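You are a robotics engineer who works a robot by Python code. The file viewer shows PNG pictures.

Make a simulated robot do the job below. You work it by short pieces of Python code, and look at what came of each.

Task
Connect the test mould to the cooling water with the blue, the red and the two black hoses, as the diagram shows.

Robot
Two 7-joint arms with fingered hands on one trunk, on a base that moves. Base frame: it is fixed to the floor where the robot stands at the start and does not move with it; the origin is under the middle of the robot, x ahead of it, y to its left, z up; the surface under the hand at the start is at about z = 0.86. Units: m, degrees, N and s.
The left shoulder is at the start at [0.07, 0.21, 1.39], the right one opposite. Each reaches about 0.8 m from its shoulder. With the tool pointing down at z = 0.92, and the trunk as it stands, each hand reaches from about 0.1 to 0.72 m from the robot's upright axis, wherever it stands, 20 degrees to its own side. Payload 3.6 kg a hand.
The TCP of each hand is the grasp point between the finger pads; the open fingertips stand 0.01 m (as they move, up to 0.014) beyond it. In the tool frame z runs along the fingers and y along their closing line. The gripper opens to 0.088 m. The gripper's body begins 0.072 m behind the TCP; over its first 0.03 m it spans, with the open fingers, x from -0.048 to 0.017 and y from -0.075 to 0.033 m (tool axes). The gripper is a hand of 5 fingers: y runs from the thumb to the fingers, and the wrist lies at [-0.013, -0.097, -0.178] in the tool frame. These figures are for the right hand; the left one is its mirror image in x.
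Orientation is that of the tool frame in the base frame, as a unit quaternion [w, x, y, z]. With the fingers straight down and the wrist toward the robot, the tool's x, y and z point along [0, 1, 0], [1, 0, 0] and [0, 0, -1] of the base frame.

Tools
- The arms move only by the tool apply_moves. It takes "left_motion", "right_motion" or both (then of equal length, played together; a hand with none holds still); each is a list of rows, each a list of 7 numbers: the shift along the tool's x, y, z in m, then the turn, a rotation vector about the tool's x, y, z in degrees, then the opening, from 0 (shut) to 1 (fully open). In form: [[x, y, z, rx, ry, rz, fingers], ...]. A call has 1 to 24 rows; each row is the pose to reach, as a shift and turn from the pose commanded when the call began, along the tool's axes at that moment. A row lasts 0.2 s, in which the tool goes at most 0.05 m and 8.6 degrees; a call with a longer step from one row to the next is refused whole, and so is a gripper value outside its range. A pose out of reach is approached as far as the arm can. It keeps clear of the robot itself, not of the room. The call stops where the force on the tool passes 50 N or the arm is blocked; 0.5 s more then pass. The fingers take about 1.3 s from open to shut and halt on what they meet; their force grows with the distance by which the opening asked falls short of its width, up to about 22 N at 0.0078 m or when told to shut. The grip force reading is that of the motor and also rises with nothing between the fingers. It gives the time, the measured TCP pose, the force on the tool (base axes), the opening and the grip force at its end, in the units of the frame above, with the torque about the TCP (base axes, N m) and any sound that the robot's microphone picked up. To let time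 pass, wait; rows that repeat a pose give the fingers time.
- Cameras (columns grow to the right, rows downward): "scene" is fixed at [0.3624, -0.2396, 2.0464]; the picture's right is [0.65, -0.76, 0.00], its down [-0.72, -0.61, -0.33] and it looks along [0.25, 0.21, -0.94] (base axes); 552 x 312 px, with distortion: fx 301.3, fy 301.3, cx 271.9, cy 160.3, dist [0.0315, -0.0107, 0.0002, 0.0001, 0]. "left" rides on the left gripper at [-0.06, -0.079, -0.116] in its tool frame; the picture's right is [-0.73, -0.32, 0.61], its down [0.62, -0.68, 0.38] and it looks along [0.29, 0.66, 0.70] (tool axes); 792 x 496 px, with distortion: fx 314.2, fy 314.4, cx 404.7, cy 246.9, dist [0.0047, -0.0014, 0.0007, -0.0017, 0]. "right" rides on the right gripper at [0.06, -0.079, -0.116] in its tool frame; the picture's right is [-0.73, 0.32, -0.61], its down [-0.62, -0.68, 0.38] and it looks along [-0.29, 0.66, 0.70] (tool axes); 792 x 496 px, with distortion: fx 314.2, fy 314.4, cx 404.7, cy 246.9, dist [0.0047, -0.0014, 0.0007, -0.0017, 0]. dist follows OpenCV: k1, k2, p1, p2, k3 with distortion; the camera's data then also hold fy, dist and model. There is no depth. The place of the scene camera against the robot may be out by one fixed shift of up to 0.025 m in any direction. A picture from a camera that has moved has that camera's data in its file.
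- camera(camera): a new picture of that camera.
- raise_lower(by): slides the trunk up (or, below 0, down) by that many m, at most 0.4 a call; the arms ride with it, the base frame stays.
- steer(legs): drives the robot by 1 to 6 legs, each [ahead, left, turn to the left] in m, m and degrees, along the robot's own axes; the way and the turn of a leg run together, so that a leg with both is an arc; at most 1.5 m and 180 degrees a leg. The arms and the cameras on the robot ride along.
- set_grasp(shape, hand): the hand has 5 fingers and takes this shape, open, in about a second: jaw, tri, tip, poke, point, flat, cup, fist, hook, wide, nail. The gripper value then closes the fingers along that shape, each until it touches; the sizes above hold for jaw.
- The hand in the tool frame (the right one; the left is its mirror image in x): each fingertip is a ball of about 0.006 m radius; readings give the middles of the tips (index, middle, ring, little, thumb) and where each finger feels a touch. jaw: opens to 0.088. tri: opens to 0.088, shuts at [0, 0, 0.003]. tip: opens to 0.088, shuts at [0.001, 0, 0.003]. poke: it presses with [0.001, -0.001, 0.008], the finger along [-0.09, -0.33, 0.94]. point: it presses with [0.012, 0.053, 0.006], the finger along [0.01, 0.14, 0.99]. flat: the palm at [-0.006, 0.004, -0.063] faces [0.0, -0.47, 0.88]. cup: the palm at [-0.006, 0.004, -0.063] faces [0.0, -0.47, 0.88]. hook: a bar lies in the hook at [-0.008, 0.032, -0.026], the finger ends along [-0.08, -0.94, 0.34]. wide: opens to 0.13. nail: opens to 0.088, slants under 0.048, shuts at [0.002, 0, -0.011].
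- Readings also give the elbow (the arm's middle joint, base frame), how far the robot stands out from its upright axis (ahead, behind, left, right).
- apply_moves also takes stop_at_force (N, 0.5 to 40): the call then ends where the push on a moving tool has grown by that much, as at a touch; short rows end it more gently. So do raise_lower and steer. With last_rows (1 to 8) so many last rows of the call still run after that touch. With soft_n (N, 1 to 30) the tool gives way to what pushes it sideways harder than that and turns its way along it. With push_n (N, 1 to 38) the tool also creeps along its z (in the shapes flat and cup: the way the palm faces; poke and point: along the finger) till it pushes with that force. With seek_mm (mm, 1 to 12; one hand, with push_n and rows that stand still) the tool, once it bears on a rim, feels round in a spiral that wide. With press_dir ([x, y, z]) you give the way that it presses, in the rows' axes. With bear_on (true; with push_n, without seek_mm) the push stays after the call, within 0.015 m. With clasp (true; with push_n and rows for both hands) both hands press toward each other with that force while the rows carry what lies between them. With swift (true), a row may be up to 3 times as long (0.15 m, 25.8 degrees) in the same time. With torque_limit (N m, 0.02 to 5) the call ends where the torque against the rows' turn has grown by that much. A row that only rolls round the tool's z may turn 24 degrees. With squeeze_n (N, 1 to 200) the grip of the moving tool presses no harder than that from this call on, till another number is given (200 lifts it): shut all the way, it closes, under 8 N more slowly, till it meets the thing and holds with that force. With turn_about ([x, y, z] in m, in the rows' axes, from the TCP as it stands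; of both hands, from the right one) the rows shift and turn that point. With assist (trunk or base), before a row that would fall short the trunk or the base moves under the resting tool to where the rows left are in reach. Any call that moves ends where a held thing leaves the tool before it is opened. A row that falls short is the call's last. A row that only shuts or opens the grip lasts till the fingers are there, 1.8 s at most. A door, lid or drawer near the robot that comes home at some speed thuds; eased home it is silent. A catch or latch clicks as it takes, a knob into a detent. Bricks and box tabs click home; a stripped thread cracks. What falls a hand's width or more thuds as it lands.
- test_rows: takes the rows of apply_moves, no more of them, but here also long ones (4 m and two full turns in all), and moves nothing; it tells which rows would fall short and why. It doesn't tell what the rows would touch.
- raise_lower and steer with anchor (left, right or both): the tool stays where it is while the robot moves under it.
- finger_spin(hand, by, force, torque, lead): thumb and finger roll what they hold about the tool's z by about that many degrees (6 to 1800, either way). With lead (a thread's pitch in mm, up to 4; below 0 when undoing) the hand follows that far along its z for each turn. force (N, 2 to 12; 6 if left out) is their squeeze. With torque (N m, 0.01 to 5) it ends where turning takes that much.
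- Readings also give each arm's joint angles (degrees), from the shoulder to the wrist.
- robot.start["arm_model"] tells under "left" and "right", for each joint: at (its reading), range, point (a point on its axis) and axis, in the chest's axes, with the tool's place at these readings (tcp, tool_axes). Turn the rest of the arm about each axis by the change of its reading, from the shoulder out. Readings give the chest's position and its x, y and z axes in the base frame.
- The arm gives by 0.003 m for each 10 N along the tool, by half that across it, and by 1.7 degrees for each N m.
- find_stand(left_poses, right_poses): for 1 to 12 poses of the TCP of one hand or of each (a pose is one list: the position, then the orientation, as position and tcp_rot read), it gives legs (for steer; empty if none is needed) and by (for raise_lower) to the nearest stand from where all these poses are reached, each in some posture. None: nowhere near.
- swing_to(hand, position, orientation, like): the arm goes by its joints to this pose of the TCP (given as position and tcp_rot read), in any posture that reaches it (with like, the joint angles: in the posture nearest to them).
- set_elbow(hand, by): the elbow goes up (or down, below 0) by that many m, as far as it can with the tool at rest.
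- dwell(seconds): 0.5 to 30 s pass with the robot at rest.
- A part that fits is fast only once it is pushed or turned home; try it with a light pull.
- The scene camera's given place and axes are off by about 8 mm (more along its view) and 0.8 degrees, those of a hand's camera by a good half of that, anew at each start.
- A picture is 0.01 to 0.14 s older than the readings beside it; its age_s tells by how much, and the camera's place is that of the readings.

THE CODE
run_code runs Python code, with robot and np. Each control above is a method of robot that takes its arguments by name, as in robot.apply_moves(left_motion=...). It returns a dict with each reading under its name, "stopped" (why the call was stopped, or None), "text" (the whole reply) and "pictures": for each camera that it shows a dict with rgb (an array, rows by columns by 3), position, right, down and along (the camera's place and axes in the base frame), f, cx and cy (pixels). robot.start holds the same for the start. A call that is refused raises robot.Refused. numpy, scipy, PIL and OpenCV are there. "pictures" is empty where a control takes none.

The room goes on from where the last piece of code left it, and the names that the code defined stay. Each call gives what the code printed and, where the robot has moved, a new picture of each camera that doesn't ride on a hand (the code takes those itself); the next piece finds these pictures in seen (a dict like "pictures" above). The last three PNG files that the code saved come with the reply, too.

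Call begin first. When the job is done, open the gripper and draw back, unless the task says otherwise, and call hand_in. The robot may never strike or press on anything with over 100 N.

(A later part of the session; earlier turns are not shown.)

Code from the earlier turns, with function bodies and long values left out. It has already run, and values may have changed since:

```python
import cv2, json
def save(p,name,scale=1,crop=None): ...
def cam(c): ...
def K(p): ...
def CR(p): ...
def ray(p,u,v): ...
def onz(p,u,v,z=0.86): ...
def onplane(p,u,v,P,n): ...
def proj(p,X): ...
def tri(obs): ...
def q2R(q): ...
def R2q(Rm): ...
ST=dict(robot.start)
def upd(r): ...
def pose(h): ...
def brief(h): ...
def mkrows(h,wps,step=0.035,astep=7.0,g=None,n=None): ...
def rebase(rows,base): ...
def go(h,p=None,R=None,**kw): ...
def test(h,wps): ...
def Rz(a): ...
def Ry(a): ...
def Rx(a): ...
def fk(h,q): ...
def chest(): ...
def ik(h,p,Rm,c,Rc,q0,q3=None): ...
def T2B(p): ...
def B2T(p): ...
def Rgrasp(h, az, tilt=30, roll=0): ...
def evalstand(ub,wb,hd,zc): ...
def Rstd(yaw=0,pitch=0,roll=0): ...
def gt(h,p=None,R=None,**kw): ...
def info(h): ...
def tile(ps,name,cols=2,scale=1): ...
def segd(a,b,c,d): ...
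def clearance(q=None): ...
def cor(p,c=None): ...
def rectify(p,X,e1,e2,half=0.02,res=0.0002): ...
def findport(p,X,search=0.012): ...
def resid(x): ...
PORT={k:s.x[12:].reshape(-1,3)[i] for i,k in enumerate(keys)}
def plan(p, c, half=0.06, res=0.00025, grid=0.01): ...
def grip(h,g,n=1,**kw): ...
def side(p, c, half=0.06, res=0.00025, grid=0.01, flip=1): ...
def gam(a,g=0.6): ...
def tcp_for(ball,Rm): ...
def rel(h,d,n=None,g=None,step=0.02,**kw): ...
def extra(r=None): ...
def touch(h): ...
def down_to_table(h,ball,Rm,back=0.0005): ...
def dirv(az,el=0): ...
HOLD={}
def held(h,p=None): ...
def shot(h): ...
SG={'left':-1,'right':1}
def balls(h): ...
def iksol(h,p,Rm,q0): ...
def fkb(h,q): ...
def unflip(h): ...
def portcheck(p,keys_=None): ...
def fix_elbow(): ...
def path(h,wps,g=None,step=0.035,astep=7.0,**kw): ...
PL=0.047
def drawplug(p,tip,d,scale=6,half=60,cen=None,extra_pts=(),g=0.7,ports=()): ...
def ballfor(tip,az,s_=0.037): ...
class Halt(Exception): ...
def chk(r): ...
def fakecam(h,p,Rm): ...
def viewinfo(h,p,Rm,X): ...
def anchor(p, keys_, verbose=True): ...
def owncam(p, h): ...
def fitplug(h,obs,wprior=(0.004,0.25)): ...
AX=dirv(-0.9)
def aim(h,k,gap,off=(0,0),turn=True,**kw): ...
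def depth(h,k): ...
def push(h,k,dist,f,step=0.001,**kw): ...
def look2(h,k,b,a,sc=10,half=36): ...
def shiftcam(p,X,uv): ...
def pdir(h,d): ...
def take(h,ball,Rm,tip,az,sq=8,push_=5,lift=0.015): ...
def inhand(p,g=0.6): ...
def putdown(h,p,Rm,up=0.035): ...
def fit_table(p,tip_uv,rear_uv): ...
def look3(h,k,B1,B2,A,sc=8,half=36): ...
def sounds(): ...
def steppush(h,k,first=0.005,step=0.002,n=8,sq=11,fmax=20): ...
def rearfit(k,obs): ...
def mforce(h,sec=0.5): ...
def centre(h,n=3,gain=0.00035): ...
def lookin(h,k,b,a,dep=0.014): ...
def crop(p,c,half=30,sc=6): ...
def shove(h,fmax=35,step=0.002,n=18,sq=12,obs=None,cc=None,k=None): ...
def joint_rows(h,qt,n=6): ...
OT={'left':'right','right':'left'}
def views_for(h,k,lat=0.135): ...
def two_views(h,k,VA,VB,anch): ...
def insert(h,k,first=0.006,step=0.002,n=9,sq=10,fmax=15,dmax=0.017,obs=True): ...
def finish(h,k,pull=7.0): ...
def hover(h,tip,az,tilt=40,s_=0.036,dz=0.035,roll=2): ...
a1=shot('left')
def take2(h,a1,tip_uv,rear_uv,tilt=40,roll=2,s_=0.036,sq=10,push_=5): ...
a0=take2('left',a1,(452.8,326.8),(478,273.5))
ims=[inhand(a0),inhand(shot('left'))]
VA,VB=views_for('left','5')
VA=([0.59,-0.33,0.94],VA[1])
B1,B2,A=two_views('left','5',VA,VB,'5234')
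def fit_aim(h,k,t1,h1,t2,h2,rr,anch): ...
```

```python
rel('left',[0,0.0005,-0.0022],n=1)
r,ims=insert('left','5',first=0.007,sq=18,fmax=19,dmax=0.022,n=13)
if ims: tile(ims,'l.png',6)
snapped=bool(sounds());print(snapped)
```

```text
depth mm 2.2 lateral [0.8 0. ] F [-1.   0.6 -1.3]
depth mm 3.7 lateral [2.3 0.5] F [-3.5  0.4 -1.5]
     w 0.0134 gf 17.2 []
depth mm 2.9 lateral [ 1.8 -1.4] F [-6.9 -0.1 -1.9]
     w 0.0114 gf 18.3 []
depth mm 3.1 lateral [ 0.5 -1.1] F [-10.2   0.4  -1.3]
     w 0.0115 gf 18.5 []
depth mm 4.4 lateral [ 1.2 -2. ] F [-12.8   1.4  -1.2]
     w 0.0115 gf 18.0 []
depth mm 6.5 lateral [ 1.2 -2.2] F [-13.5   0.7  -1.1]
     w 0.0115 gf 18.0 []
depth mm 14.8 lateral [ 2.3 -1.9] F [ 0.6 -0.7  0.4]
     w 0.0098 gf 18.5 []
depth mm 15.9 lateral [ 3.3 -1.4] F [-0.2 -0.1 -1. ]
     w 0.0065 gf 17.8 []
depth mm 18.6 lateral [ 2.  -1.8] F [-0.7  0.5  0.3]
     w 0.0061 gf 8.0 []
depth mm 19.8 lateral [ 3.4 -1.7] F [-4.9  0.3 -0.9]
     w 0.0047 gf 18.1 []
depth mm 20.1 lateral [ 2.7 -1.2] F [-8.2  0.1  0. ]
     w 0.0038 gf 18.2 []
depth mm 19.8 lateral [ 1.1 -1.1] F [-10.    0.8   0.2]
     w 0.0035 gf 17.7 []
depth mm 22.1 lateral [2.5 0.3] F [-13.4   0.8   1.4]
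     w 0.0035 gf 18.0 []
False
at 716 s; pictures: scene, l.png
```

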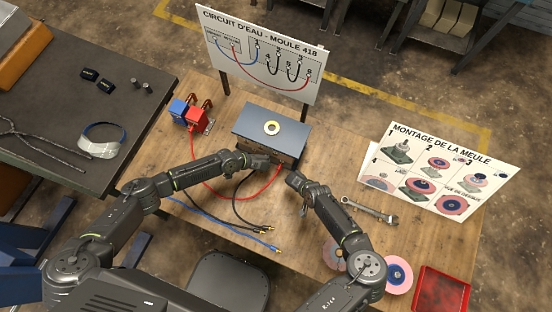

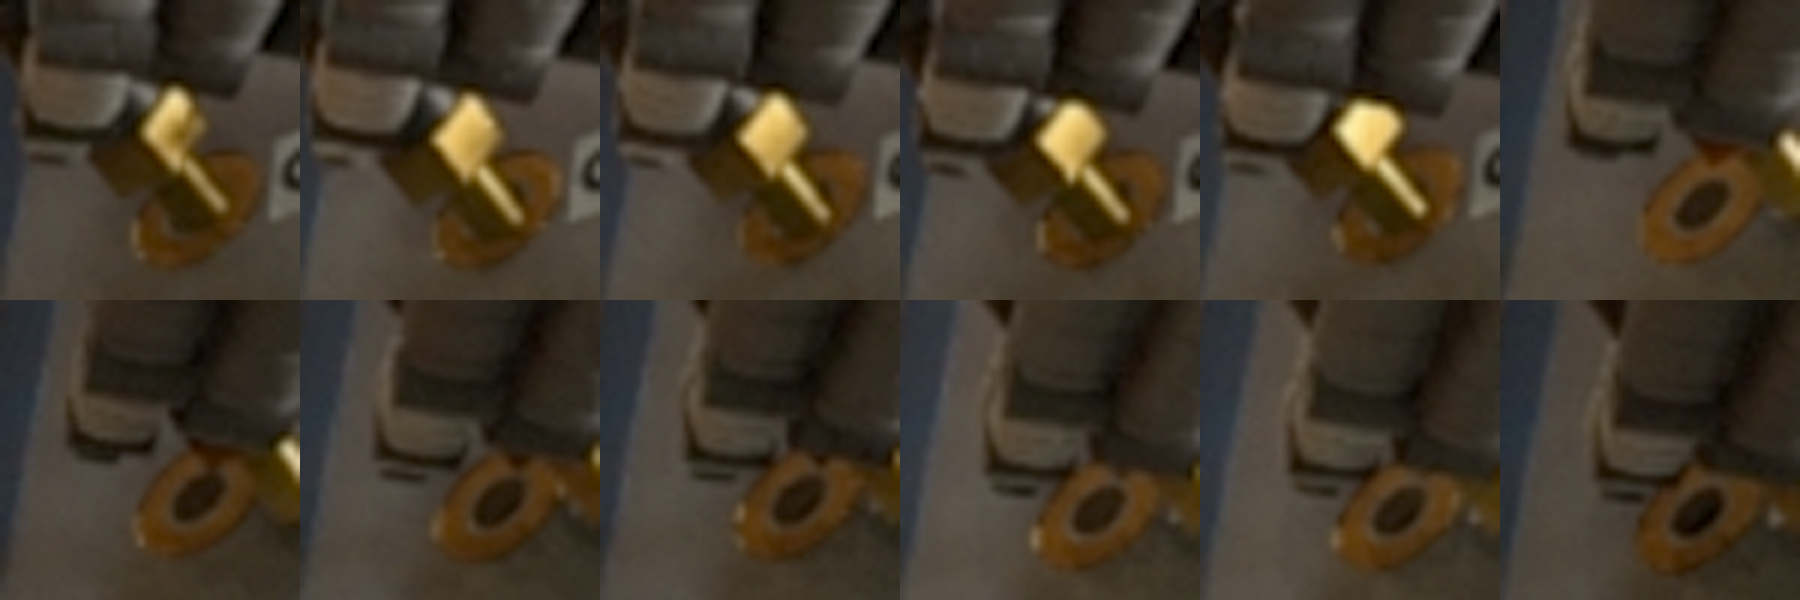

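```python
rel('left',-AX*0.03,step=0.005,squeeze_n=8);info('left');touch('left')
b2=shot('right');a=shot('left')
tile([crop(b2,B2T(pose('left')[0]),55,7),crop(a,(405,305),55,7)],'s.png')
```

```text
left T [ 0.6156 -0.1906  0.9106] elb [0.3  0.09 1.14] F [-0.3 -0.5 -0.4] w 0.0015 gf 5.5 j [40, 20, -65, 70, 62, -24, -73]
    left_touch: [[0.0009, 0.0079, -0.0153], [0.0053, 0.005, -0.025], -, -, [-0.003, -0.0098, -0.0186]]
    tips [[-2.6, 3.8, 4.0], [6.5, -1.8, -49.0], [-0.6, -4.9, 1.2]] w 0.0015 gf 5.5
at 718 s; pictures: scene, s.png
```

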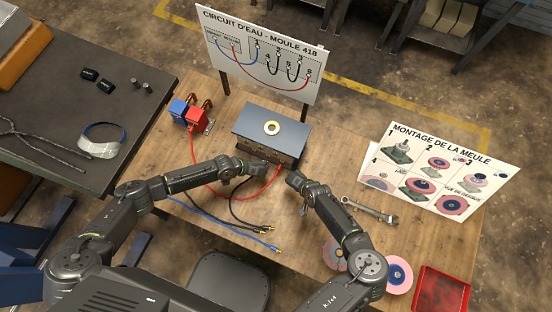

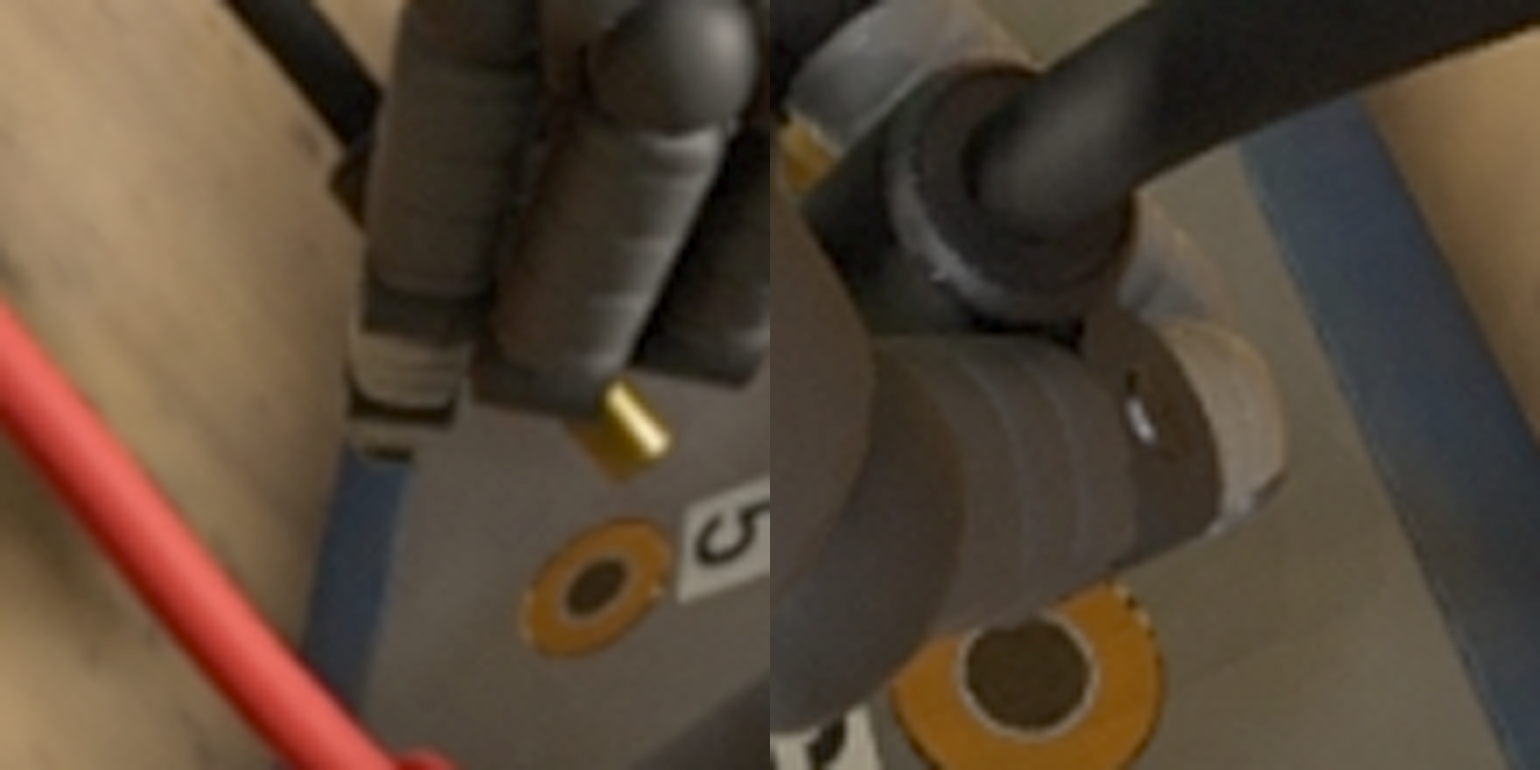

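```python
a=shot('left');b=shot('right');sc=robot.camera(camera='scene')['pictures']['scene']
save(a,'a.png');save(b,'b.png')
from PIL import Image
Image.fromarray(cv2.resize(sc['rgb'],None,fx=2.5,fy=2.5,interpolation=cv2.INTER_CUBIC)).save('c.png')
info('left');info('right');touch('left')
```

```text
left T [ 0.6156 -0.1906  0.9106] elb [0.3  0.09 1.14] F [-0.3 -0.5 -0.4] w 0.0015 gf 5.5 j [40, 20, -65, 70, 62, -24, -73]
right T [ 0.5901 -0.3323  0.9386] elb [ 0.35 -0.57  1.28] F [-0.5 -0.4  0. ] w 0.0298 gf 0.1 j [75, 38, -115, 81, 100, -16, -47]
    left_touch: [[0.0009, 0.0079, -0.0153], [0.0053, 0.005, -0.025], -, -, [-0.003, -0.0098, -0.0186]]
    tips [[-2.6, 3.8, 4.0], [6.5, -1.8, -49.0], [-0.6, -4.9, 1.2]] w 0.0015 gf 5.5
at 718 s; pictures: a.png, b.png, c.png
```

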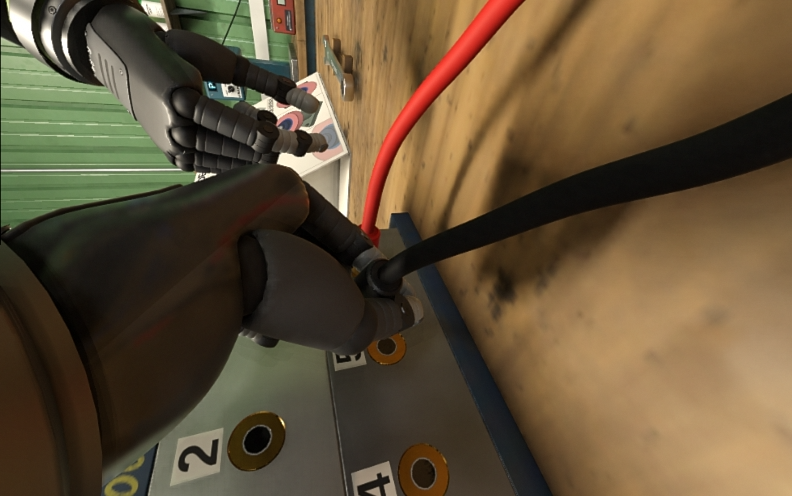

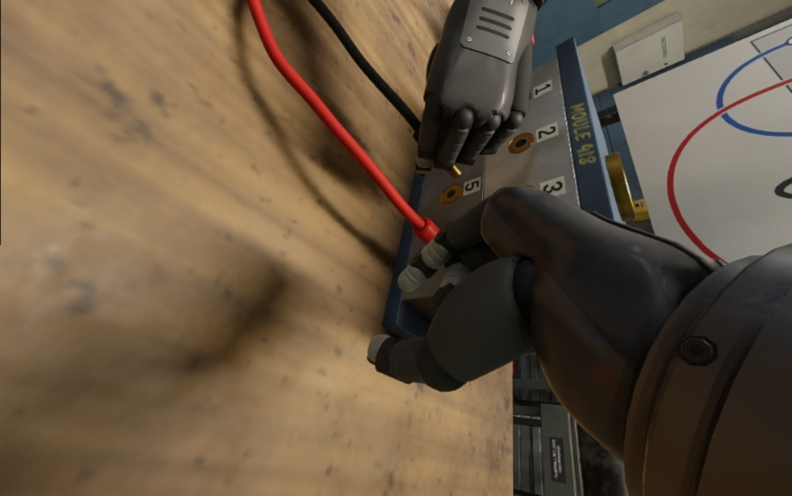

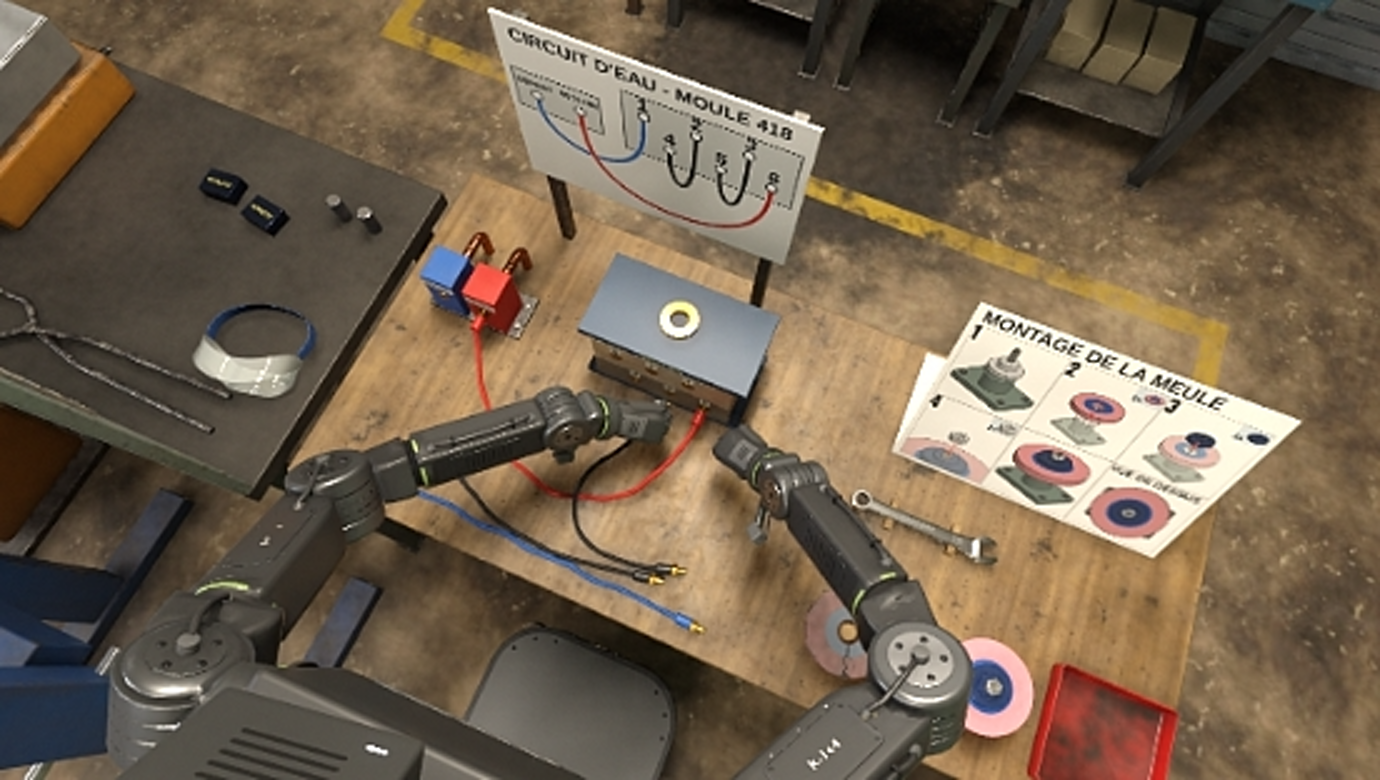

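```python
p,Rm=pose('left')
chk(gt('left',[0.578,-0.168,0.90],Rm,step=0.012))
r=go('left',T2B([0.578,-0.168,0.866]),Rm,step=0.003,stop_at_force=2.0);info('left');touch('left')
for g in (0.06,0.12,0.18,0.25,0.32):
    grip('left',g)
touch('left');print(sounds())
rel('left',[0,0,0.04],step=0.008);info('left')
a1=shot('left');b=shot('right');tile([a1,b],'a.png',1)
```

```text
left T [ 0.5787 -0.1667  0.901 ] elb [0.27 0.12 1.13] F [0.1 0.2 0. ] w 0.001 gf 5.9 j [34, 26, -64, 79, 55, -24, -68]
left T [ 0.5775 -0.1675  0.8701] elb [0.27 0.12 1.13] F [0.1 0.8 0.3] w 0.0011 gf 4.6 j [34, 24, -68, 72, 62, -19, -74]
    left_touch: [[0.0009, 0.008, -0.0136], [0.005, 0.004, -0.0263], -, -, [-0.0022, -0.0092, -0.0199]]
    tips [[-1.8, 4.3, 3.0], [7.0, -1.6, -47.8], [-0.6, -4.6, 2.0]] w 0.0011 gf 4.6
    left_touch: [-, -, -, -, [-0.0028, -0.025, 0.0096]]
    tips [[0.3, 19.1, 3.7], [7.4, -3.7, -39.3], [0.0, -22.1, 2.1]] w 0.0289 gf 0.0
[]
left T [ 0.578  -0.1664  0.9114] elb [0.27 0.13 1.13] F [-0.4  0.2  0.6] w 0.0285 gf 0.0 j [34, 27, -63, 82, 53, -26, -66]
at 729 s; pictures: scene, a.png
```

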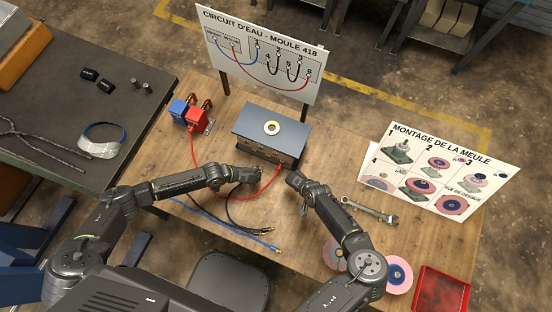

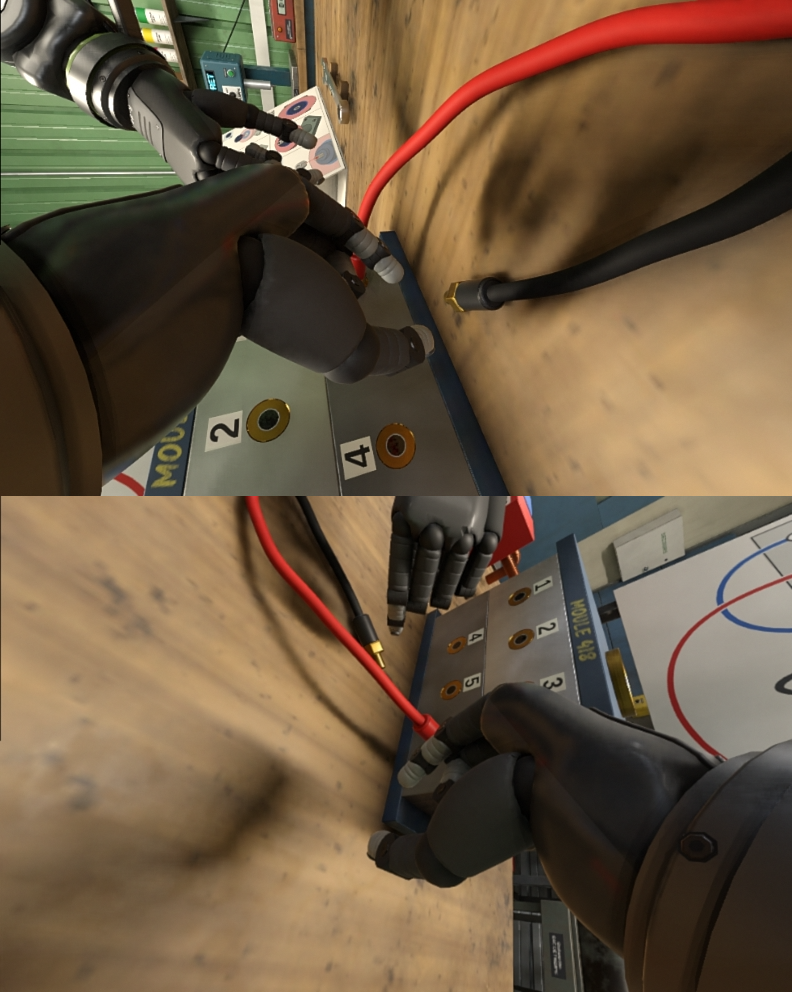

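```python
B=anchor(b,['1','2','4','5']) if '1' in PORT else anchor(b,[1,2,4,5])
print(PORT.keys())
tip,az=fit_table(B,(383,170),(361,121));print(tip,az)
tile([drawplug(B,tip,dirv(az),scale=8,half=45),drawplug(owncam(a1,'left'),tip,dirv(az),scale=8,half=45)],'a.png',2)
```

```text
anchored 4 [-1.  -0.  -1.9]
dict_keys(['1', '2', '3', '4', '5', '6', 'R', 'D'])
len 0.0457
[ 0.6093 -0.1819  0.869 ] -34.68566496673288
at 729 s; pictures: a.png
```

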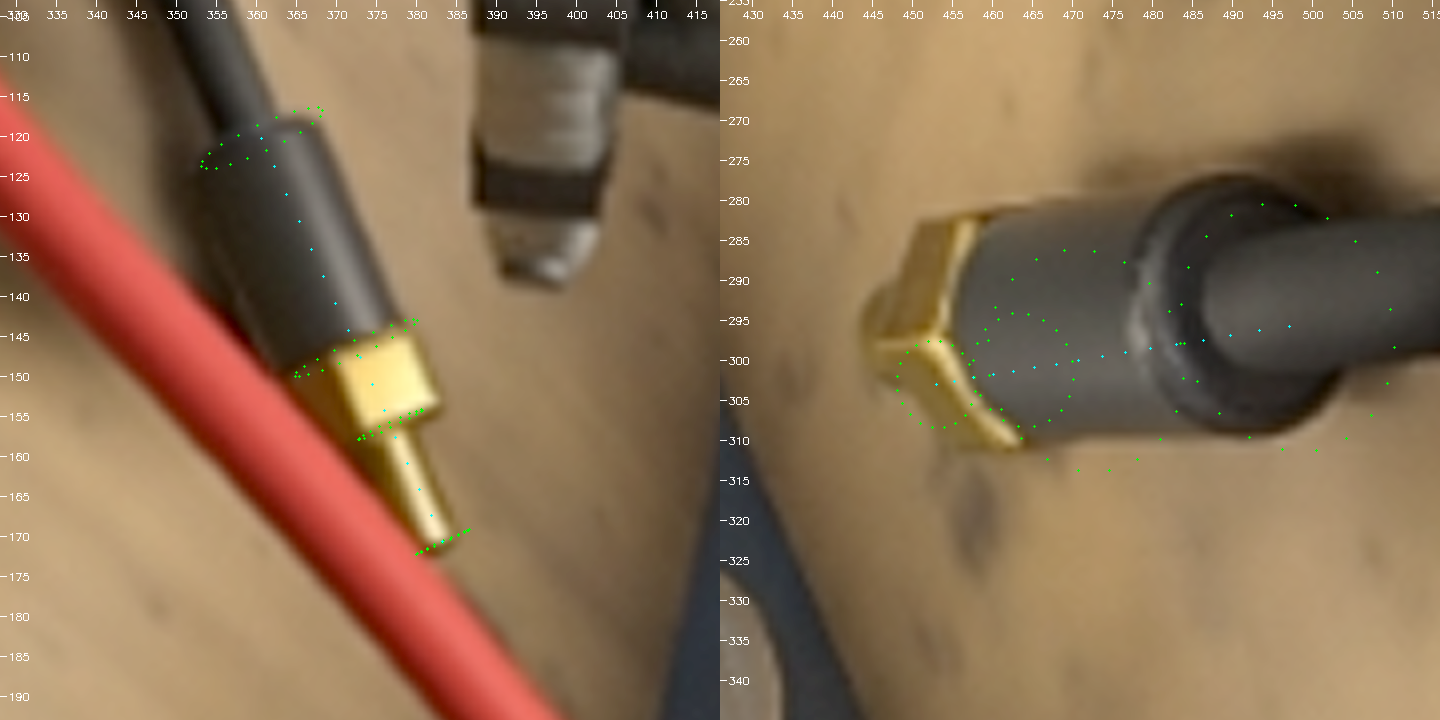

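```python
A=owncam(a1,'left')
X1,e1=tri([(cor(B),381.5,171),(cor(A),448.5,297.5)]);X2,e2=tri([(cor(B),360,121),(cor(A),491.5,293)])
X1,X2=B2T(X1),B2T(X2);print(X1,e1,X2,e2,np.linalg.norm(X1-X2))
d=X1-X2;az=np.degrees(np.arctan2(d[1],d[0]));print(az)
print(fit_table(A,(448.5,297.5),(491.5,293)))
tip=X1.copy();tip[2]=0.869
ball=ballfor(tip,az,0.036);Rm=Rgrasp('left',az,40,SG['left']*2)
print(ball,iksol('left',tcp_for(ball,Rm),Rm,ST['left_joint angles']))
```

```text
[ 0.6069 -0.1852  0.8707] [0.0007 0.0007] [ 0.5704 -0.1575  0.8703] [0.0007 0.0007] 0.04591302453012238
-37.14285618166666
len 0.0477
(array([ 0.6107, -0.1875,  0.869 ]), np.float64(-37.16971463182235))
[ 0.5783 -0.1635  0.869 ] (array([  42.9863,   15.9775,  -63.1   ,   44.048 ,  112.2302,  -53.7569, -148.6654]), np.float64(2.872084257153375e-13), array([0.3136, 0.0735, 1.1503]))
at 729 s; pictures: none, as the robot has not moved
```

```python
print([ (j['range']) for j in robot.start['arm_model']['left']['joints']] if 'joints' in robot.start['arm_model']['left'] else robot.start['arm_model']['left'].keys())
tip=np.array([0.6085,-0.186,0.869]);az=-37
ball=ballfor(tip,az,0.036);Rm=Rgrasp('left',az,40,SG['left']*2)
print(test('left',[(T2B(tcp_for(ball,Rm)+[0,0,0.035]),Rm),(T2B(tcp_for(ball,Rm)),Rm)]))
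```

```text
dict_keys(['at', 'range', 'point', 'axis', 'slides', 'tcp', 'tool_axes'])
every row is in reach
left fingertips at the last pose, as now bent (base frame): [[0.596, -0.011, 0.869], [0.583, 0.019, 0.905], [0.59, 0.02, 0.919], [0.594, 0.02, 0.929], [0.609, 0.027, 0.868]]
at 729 s; pictures: scene
```

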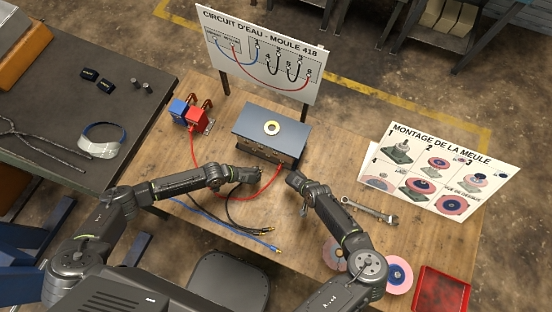

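```python
print(robot.start['arm_model']['left']['range'])
ball,Rm=hover('left',tip,az);print(clearance())
a1=shot('left');b=shot('right')
tile([drawplug(owncam(a1,'left'),tip,dirv(az),scale=8,half=45),drawplug(anchor(b,['1','2','4','5']),tip,dirv(az),scale=8,half=45)],'a.png',2)
save(b,'b.png')
```

```text
[[-66.0, 170.0], [-23.0, 147.0], [-147.0, 147.0], [2.0, 144.0], [-164.0, 164.0], [-81.0, 81.0], [-172.0, 172.0]]
left T [ 0.5789 -0.1642  0.9052] elb [0.31 0.1  1.16] F [ 0.4 -0.   0.2] w 0.0285 gf 0.0 j [43, 22, -63, 57, 108, -53, -138]
0.26149901677487625
anchored 4 [-1.1  0.1 -1.9]
at 731 s; pictures: scene, a.png, b.png
```

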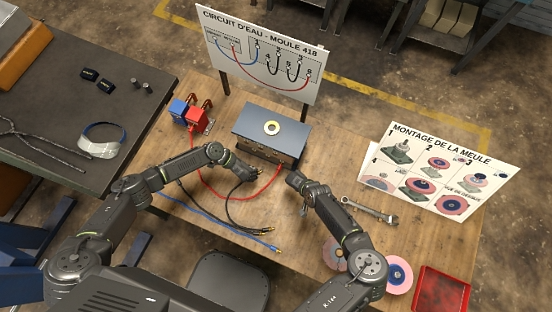

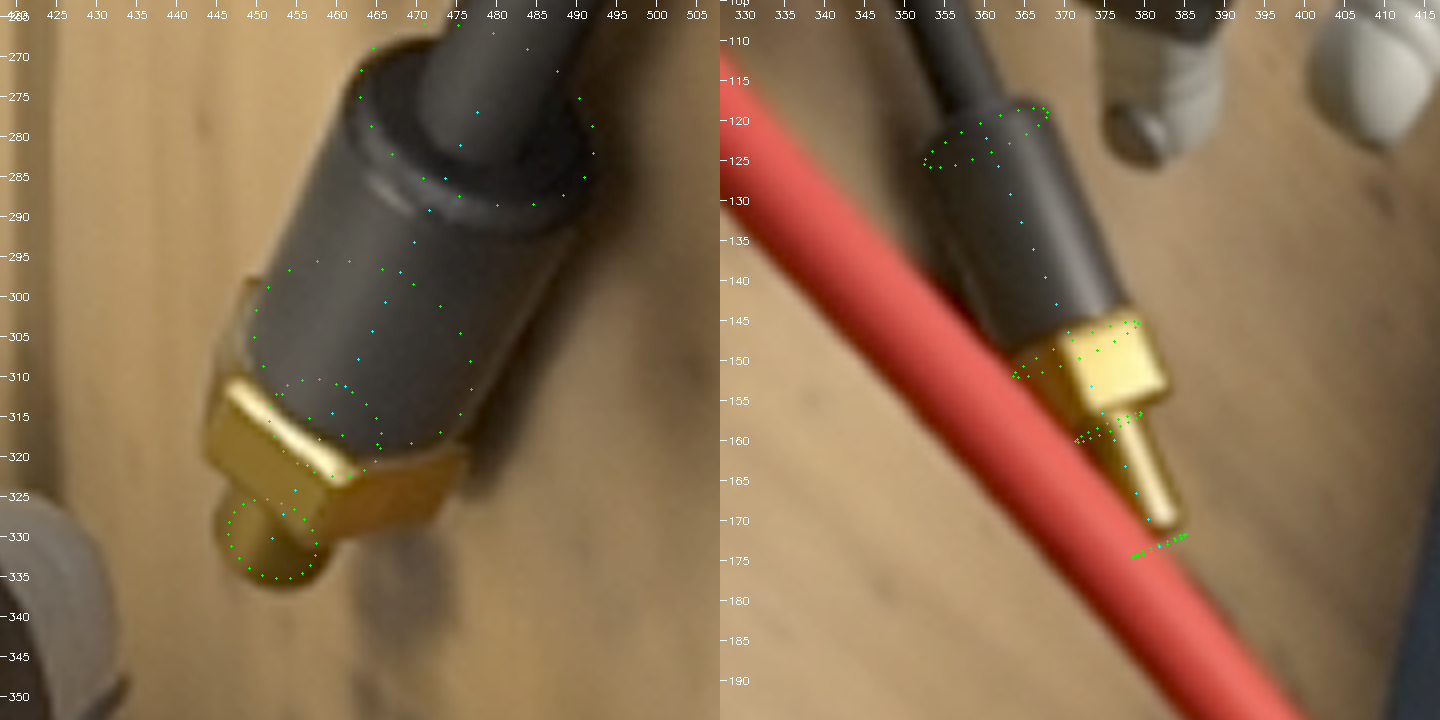

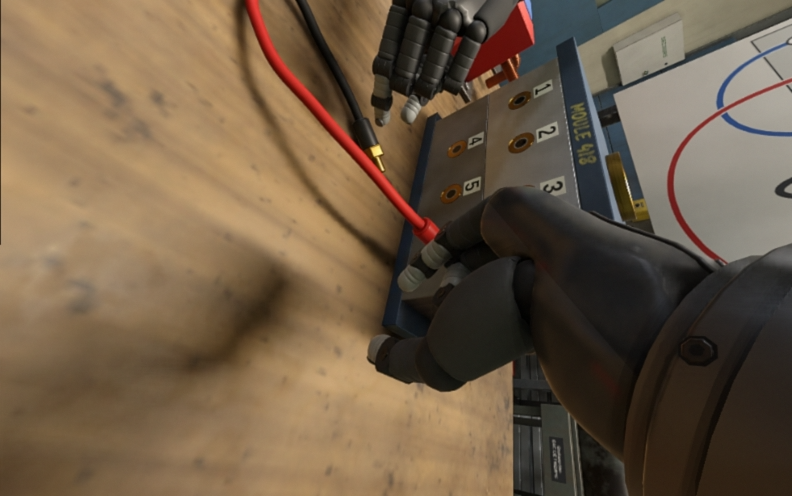

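```python
a0=take2('left',a1,(452.5,330),(476.5,279.5))
a=shot('left');b=shot('right')
tile([drawplug(owncam(a,'left'),*held('left',a),scale=8,half=45),drawplug(anchor(b,['1','2','4','5']),*held('left',b),scale=8,half=45)],'a.png',2)
```

```text
len 0.0445
[ 0.6091 -0.1861  0.869 ] -36.7
STOPPED stopped in row 7 (left hand): the force on the tool changed by as much as was asked; the commanded pose now lies on the row's line, as far along as the tool got
    left_touch: [[-0.0003, 0.0083, 0.0049], -, -, -, [0.001, -0.0111, 0.0041]]
    tips [[-0.9, 9.7, 3.0], [6.7, -3.6, -45.3], [1.4, -12.9, 3.8]] w 0.011 gf 6.8
balls [[0.5732, -0.1715, 0.8666], [0.5616, -0.1447, 0.908], [0.5886, -0.1547, 0.8668]]
    left_touch: [[-0.0012, 0.0064, 0.0031], -, -, -, [0.0009, -0.0095, 0.0013]]
    tips [[-0.5, 9.9, 2.8], [7.1, -2.2, -47.9], [1.3, -13.2, 2.2]] w 0.0121 gf 5.8
anchored 4 [-1.   0.  -1.9]
at 741 s; pictures: scene, a.png
```

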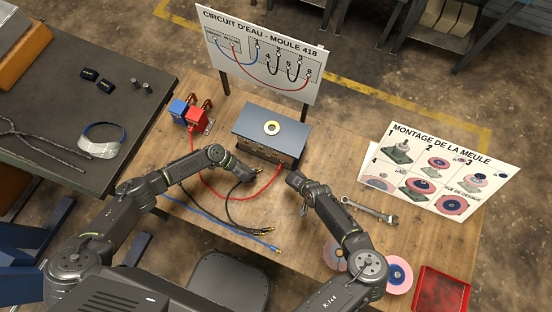

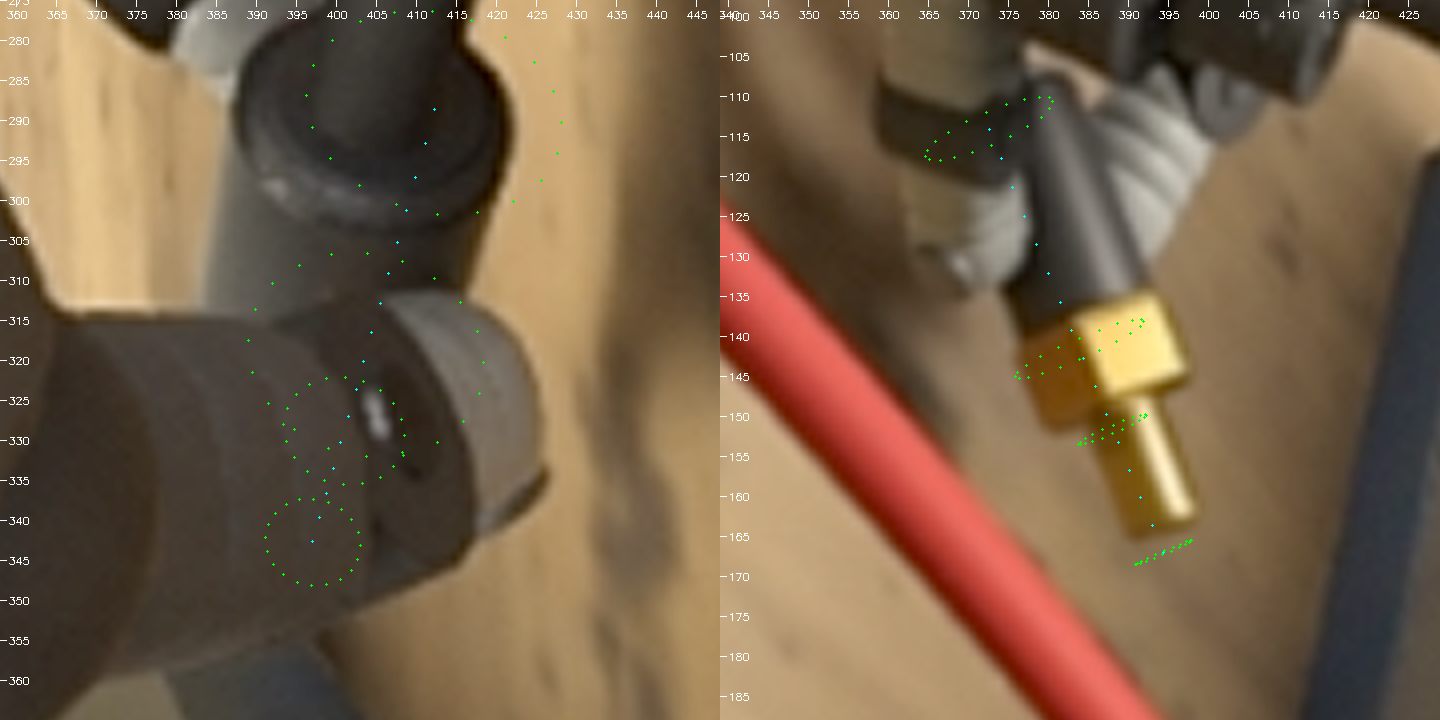

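```python
h,k='left','5'
chk(gt(h,[0.585,-0.18,0.914],Rgrasp(h,-1,40,SG[h]*2),step=0.015,astep=5))
chk(aim(h,k,0.015,step=0.015,astep=5));touch(h);depth(h,k)
VB,VA=views_for(h,k);print(VA[0],VB[0])
P=B2T(PORT[k])
for pp,Rr in [VA,VB,([0.63,P[1]-0.09,1.07],Rgrasp('right',-5,5)),([0.62,P[1]-0.10,1.05],Rgrasp('right',-5,5))]:
    viewinfo('right',np.array(pp),Rr,P-AX*0.015)
```

```text
left T [ 0.587  -0.1805  0.9156] elb [0.28 0.12 1.13] F [ 0.7  0.6 -0.5] w 0.0114 gf 6.0 j [36, 25, -65, 80, 50, -25, -61]
    left_touch: [[0.0001, 0.0074, 0.0024], -, -, -, [0.0005, -0.0086, 0.0022]]
    tips [[-0.5, 9.9, 2.8], [6.6, -1.0, -49.3], [0.3, -12.5, 1.6]] w 0.012 gf 6.0
depth mm -15.6 lateral [0.3 1.2] F [ 1.  -0.4  0.6]
[0.61, np.float64(-0.3161235362871865), 1.075] [0.59, np.float64(-0.3261235362871865), np.float64(0.9285342233683183)]
[ 0.61   -0.3161  1.075 ] cam [ 0.505 -0.38   1.176] px [327. 231.] dist 0.351 dir [ 0.38  0.54 -0.75] ik 0.0 [70, 42, -80, 88, 89, -48, -46] [ 0.34 -0.59  1.28]
[ 0.59   -0.3261  0.9285] cam [ 0.48  -0.381  1.03 ] px [449. 183.] dist 0.274 dir [ 0.58  0.69 -0.42] ik 0.0 [53, 38, -80, 78, 80, -34, -49] [ 0.31 -0.57  1.21]
[ 0.63   -0.2811  1.07  ] cam [ 0.55  -0.356  1.186] px [328. 268.] dist 0.331 dir [ 0.27  0.5  -0.82] ik 0.0 [72, 29, -80, 67, 103, -58, -58] [ 0.37 -0.53  1.28]
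[ 0.62   -0.2911  1.05  ] cam [ 0.54  -0.366  1.166] px [350. 261.] dist 0.323 dir [ 0.31  0.54 -0.78] ik 0.0 [70, 31, -80, 69, 102, -57, -59] [ 0.36 -0.54  1.27]
at 745 s; pictures: scene
```

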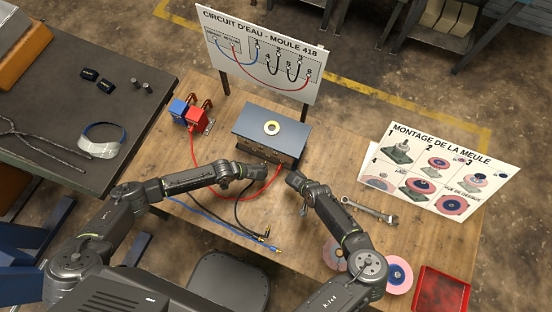

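```python
o='right';anch=['1','2','3','4','5']
chk(aim(h,k,0.010,turn=False))
b1=shot(o)
chk(gt(o,[0.60,-0.325,1.05],Rgrasp(o,-10,10)));chk(gt(o,[0.63,-0.29,1.075],Rgrasp(o,-5,5)))
b2=shot(o);a=shot(h);touch(h)
B1,B2,A=anchor(b1,anch),anchor(b2,anch),owncam(a,h);look3(h,k,B1,B2,A,sc=10,half=26)
save(b2,'b.png')
```

```text
right T [ 0.5979 -0.324   1.0505] elb [ 0.35 -0.59  1.33] F [-0.1  1.  -1. ] w 0.0298 gf 0.1 j [85, 42, -107, 86, 110, -36, -52]
right T [ 0.6291 -0.2892  1.0754] elb [ 0.37 -0.54  1.33] F [0.2 0.9 0. ] w 0.0298 gf 0.0 j [84, 31, -100, 70, 119, -49, -62]
    left_touch: [[-0.0006, 0.0064, 0.0029], -, -, -, [0.0008, -0.0096, 0.0012]]
    tips [[-0.5, 9.9, 2.8], [6.6, -1.0, -49.3], [1.0, -12.9, 2.7]] w 0.0112 gf 6.2
anchored 2 [-1.   0.  -1.8]
anchored 3 [-1.7  0.1 -0.7]
at 748 s; pictures: scene, s.png, b.png
```

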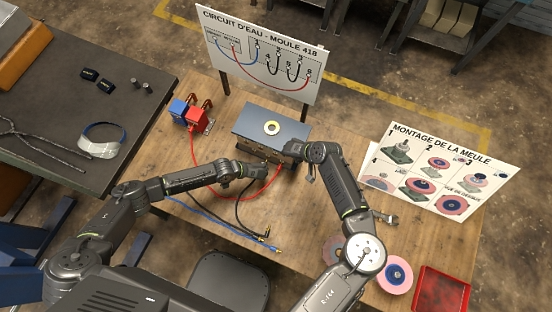

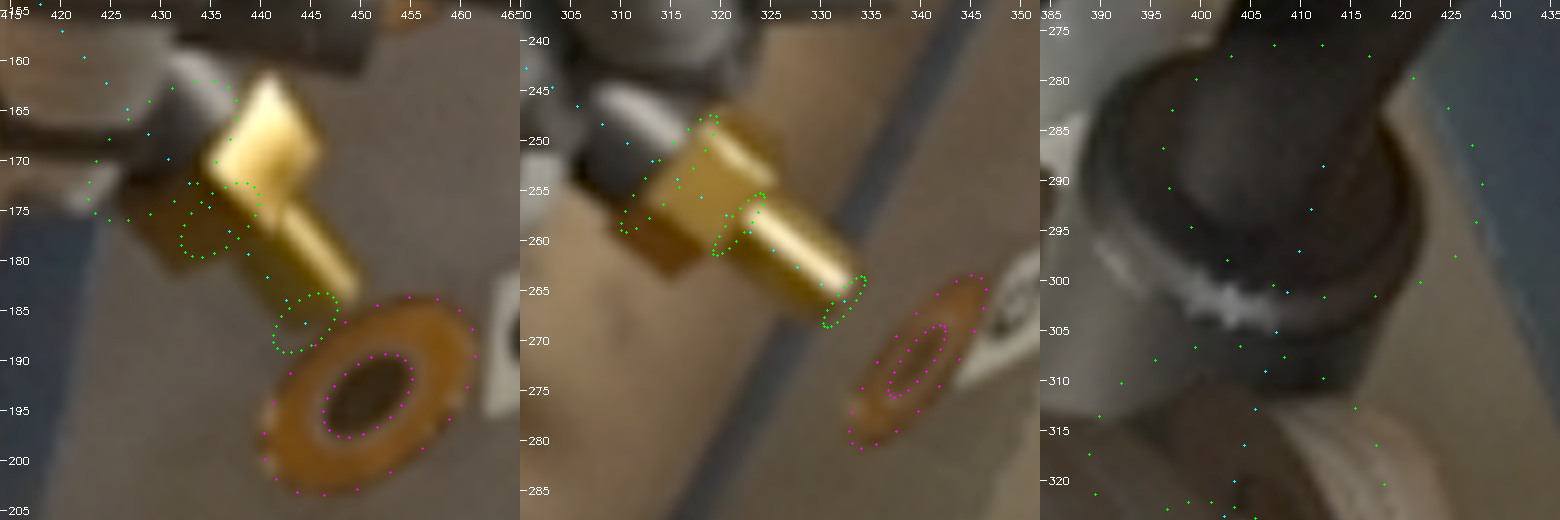

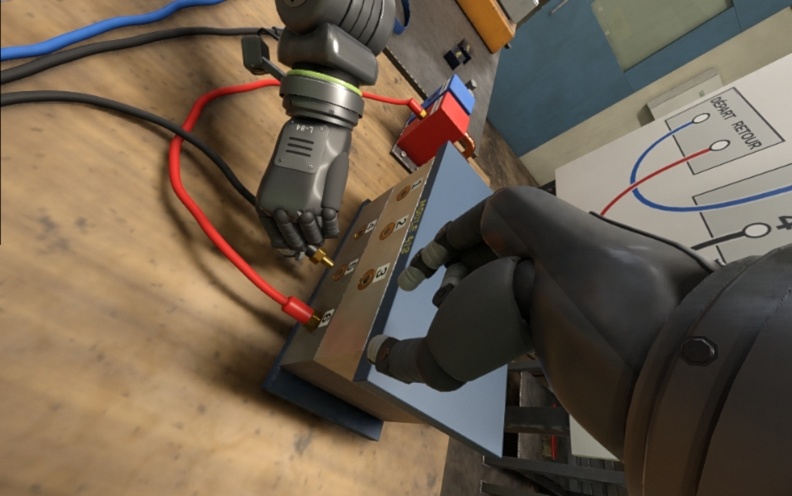

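```python
fitplug(h,[(B1,0,(446.3,185.3),0.6),(B1,0.0135,(439,176.3),0.9),(B2,0,(331.6,266.6),0.6),(B2,0.0135,(321.6,259),0.9),(A,PL,(405.3,289),1.5)],wprior=(0.004,0.4))
chk(aim(h,k,0.010));chk(aim(h,k,0.004,turn=False,stop_at_force=2));depth(h,k);touch(h)
b2=shot(o);a=shot(h)
chk(gt(o,[0.60,-0.325,1.05],Rgrasp(o,-10,10)));chk(gt(o,[0.592,-0.325,0.94],Rgrasp(o,-15,15)))
b1=shot(o)
B1,B2,A=anchor(b1,anch),anchor(b2,anch),owncam(a,h);look3(h,k,B1,B2,A,sc=10,half=26)
```

```text
res [ 0.1  1.5 -0.7 -1.   0.4 -0.4  0.4 -0.9  0.1 -0.4  0.3  0.1 -0.9  0.  -0.2] sd [0.4 0.9 1.  1.2 1.8]
tip [ 0.6437 -0.1926  0.916 ] az -4.3 el -0.8 grip point in tool [ 0.4 -0.6 -1.2]
depth mm -3.9 lateral [ 2.4 -0. ] F [ 0.3  0.3 -1. ]
    left_touch: [[0.0001, 0.0073, 0.0033], -, -, -, [0.001, -0.0093, 0.0018]]
    tips [[-0.5, 9.9, 2.8], [6.6, -1.0, -49.3], [1.0, -12.9, 2.7]] w 0.0124 gf 6.2
right T [ 0.601  -0.3254  1.0471] elb [ 0.35 -0.59  1.33] F [-0.5 -0.3 -0.1] w 0.0298 gf 0.0 j [84, 42, -105, 84, 111, -36, -54]
right T [ 0.5926 -0.324   0.9427] elb [ 0.35 -0.57  1.29] F [-0.7 -0.1  0.3] w 0.0298 gf 0.0 j [76, 37, -115, 81, 98, -17, -44]
anchored 2 [-0.8 -0.2 -1.7]
anchored 4 [ 0.3 -0.1  0.1]
at 752 s; pictures: scene, s.png
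```

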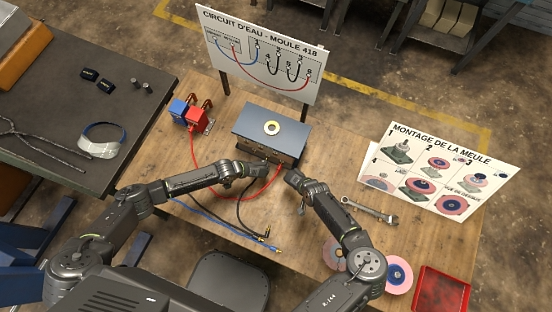

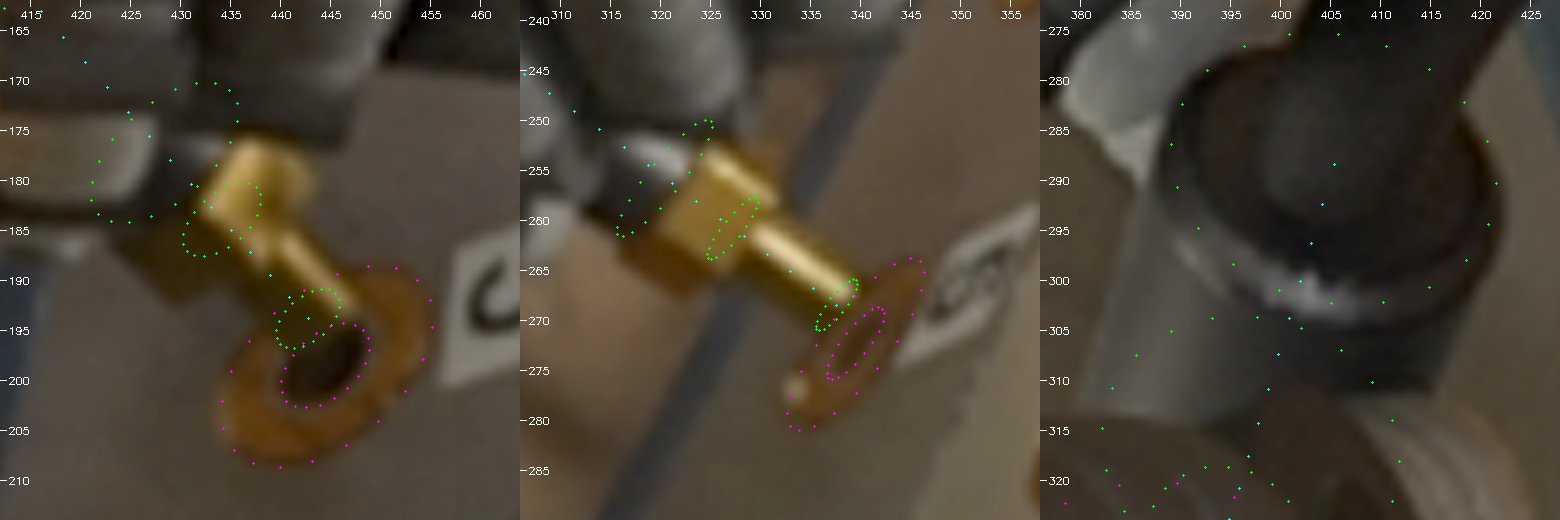

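```python
def reloff(obsT,obsH):
    X,e=tri([(cor(p),*uv) for p,uv in obsT]);H,e2=tri([(cor(p),*uv) for p,uv in obsH])
    d=B2T(X-H);print('tip-hole mm',(d*1000).round(1),'res',(e*1000).round(1),(e2*1000).round(1),'hole-PORT',(B2T(H-PORT[k])*1000).round(1));return d
d1=reloff([(B1,(443.7,194)),(B2,(337.7,268.3))],[(B1,(444.5,198.3)),(B2,(339.5,272.2))])
d2=reloff([(B1,(436.3,186.3)),(B2,(327.5,262))],[(B1,(444.5,198.3)),(B2,(339.5,272.2))])
depth(h,k)
```

```text
tip-hole mm [-4.2  1.4  1.6] res [0.2 0.2] [0. 0.] hole-PORT [-0.1  0.1  0.1]
tip-hole mm [-17.5  -0.5   2.6] res [0.5 0.5] [0. 0.] hole-PORT [-0.1  0.1  0.1]
depth mm -3.7 lateral [2.5 0.2] F [ 0.2  0.  -1. ]
at 752 s; pictures: none, as the robot has not moved
```

```python
cc=B2T(PORT[k])-AX*0.008
ims=[]
rel(h,[0,-0.002,-0.001],n=1);depth(h,k);ims.append(crop(shot(o),cc,20,9))
r=rel(h,AX*0.0035,step=0.002,stop_at_force=2);depth(h,k);ims.append(crop(shot(o),cc,20,9))
if not r['stopped']:
    r=rel(h,AX*0.003,step=0.0015,stop_at_force=2);depth(h,k);ims.append(crop(shot(o),cc,20,9))
touch(h)
tile(ims,'a.png',3)
```

```text
depth mm -4.0 lateral [-1.9 -1.2] F [-0.3  0.5 -0.2]
depth mm -1.0 lateral [-1.6 -1.4] F [-0.3  0.2  0.2]
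depth mm 3.3 lateral [-0.1 -2.1] F [ 0.4 -0.2 -1.7]
    left_touch: [[0.0, 0.0072, 0.0025], -, -, -, [0.001, -0.0095, 0.0015]]
    tips [[-0.5, 9.9, 2.8], [6.6, -1.0, -49.3], [1.0, -12.9, 2.7]] w 0.0124 gf 5.8
at 755 s; pictures: scene, a.png
```

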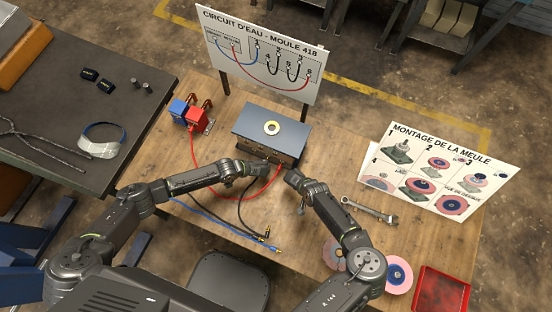

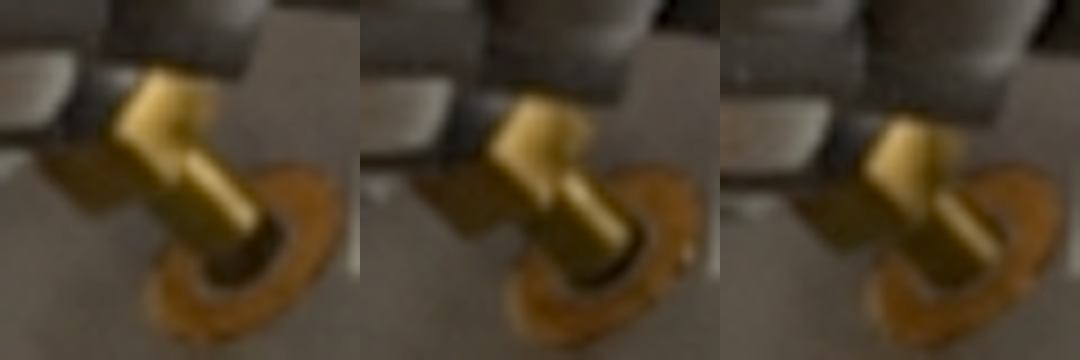

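```python
r,ims=insert(h,k,first=0.001,sq=18,fmax=19,dmax=0.022,n=11)
touch(h)
if ims: tile(ims,'a.png',4)
```

```text
depth mm 3.6 lateral [-1.4 -1.9] F [-0.8  0.5 -0.7]
depth mm 4.8 lateral [-1.6 -1.6] F [-1.4 -0.3 -0.2]
     w 0.012 gf 8.2 []
depth mm 8.0 lateral [-0.7 -1.7] F [-0.8  2.6  0.2]
     w 0.0109 gf 17.8 []
depth mm 8.1 lateral [-1.1 -2.3] F [-5.5  0.3 -1.7]
     w 0.0097 gf 18.3 []
depth mm 11.0 lateral [-0.6 -1. ] F [-6.2 -0.6 -1.3]
     w 0.0097 gf 18.2 []
depth mm 10.5 lateral [-0.3 -1.7] F [-8.1  0.2 -1.5]
     w 0.0098 gf 18.0 []
depth mm 11.6 lateral [-1.3 -2.5] F [-10.    0.6  -1.1]
     w 0.0099 gf 18.6 []
depth mm 12.9 lateral [-2.5 -2.7] F [-12.4  -0.3   0.4]
     w 0.0102 gf 18.1 []
depth mm 13.9 lateral [-1.2 -3. ] F [-15.8   0.9   0.2]
     w 0.0103 gf 18.1 []
depth mm 15.6 lateral [-0.9 -1.9] F [-16.4   0.9  -0.5]
     w 0.0097 gf 17.6 []
depth mm 21.9 lateral [-1.  -8.6] F [ -7.3   0.2 -12.1]
     w 0.0084 gf 17.9 []
depth mm 21.9 lateral [-0.8 -8.4] F [ -6.8  -0.6 -12.3]
     w 0.0077 gf 17.6 []
    left_touch: [[-0.0002, 0.0049, -0.0046], -, -, -, [0.001, -0.006, -0.0058]]
    tips [[-2.6, 2.3, 0.7], [6.6, -1.0, -49.3], [-1.4, -6.1, 0.3]] w 0.0077 gf 17.6
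at 762 s; pictures: scene, a.png
```

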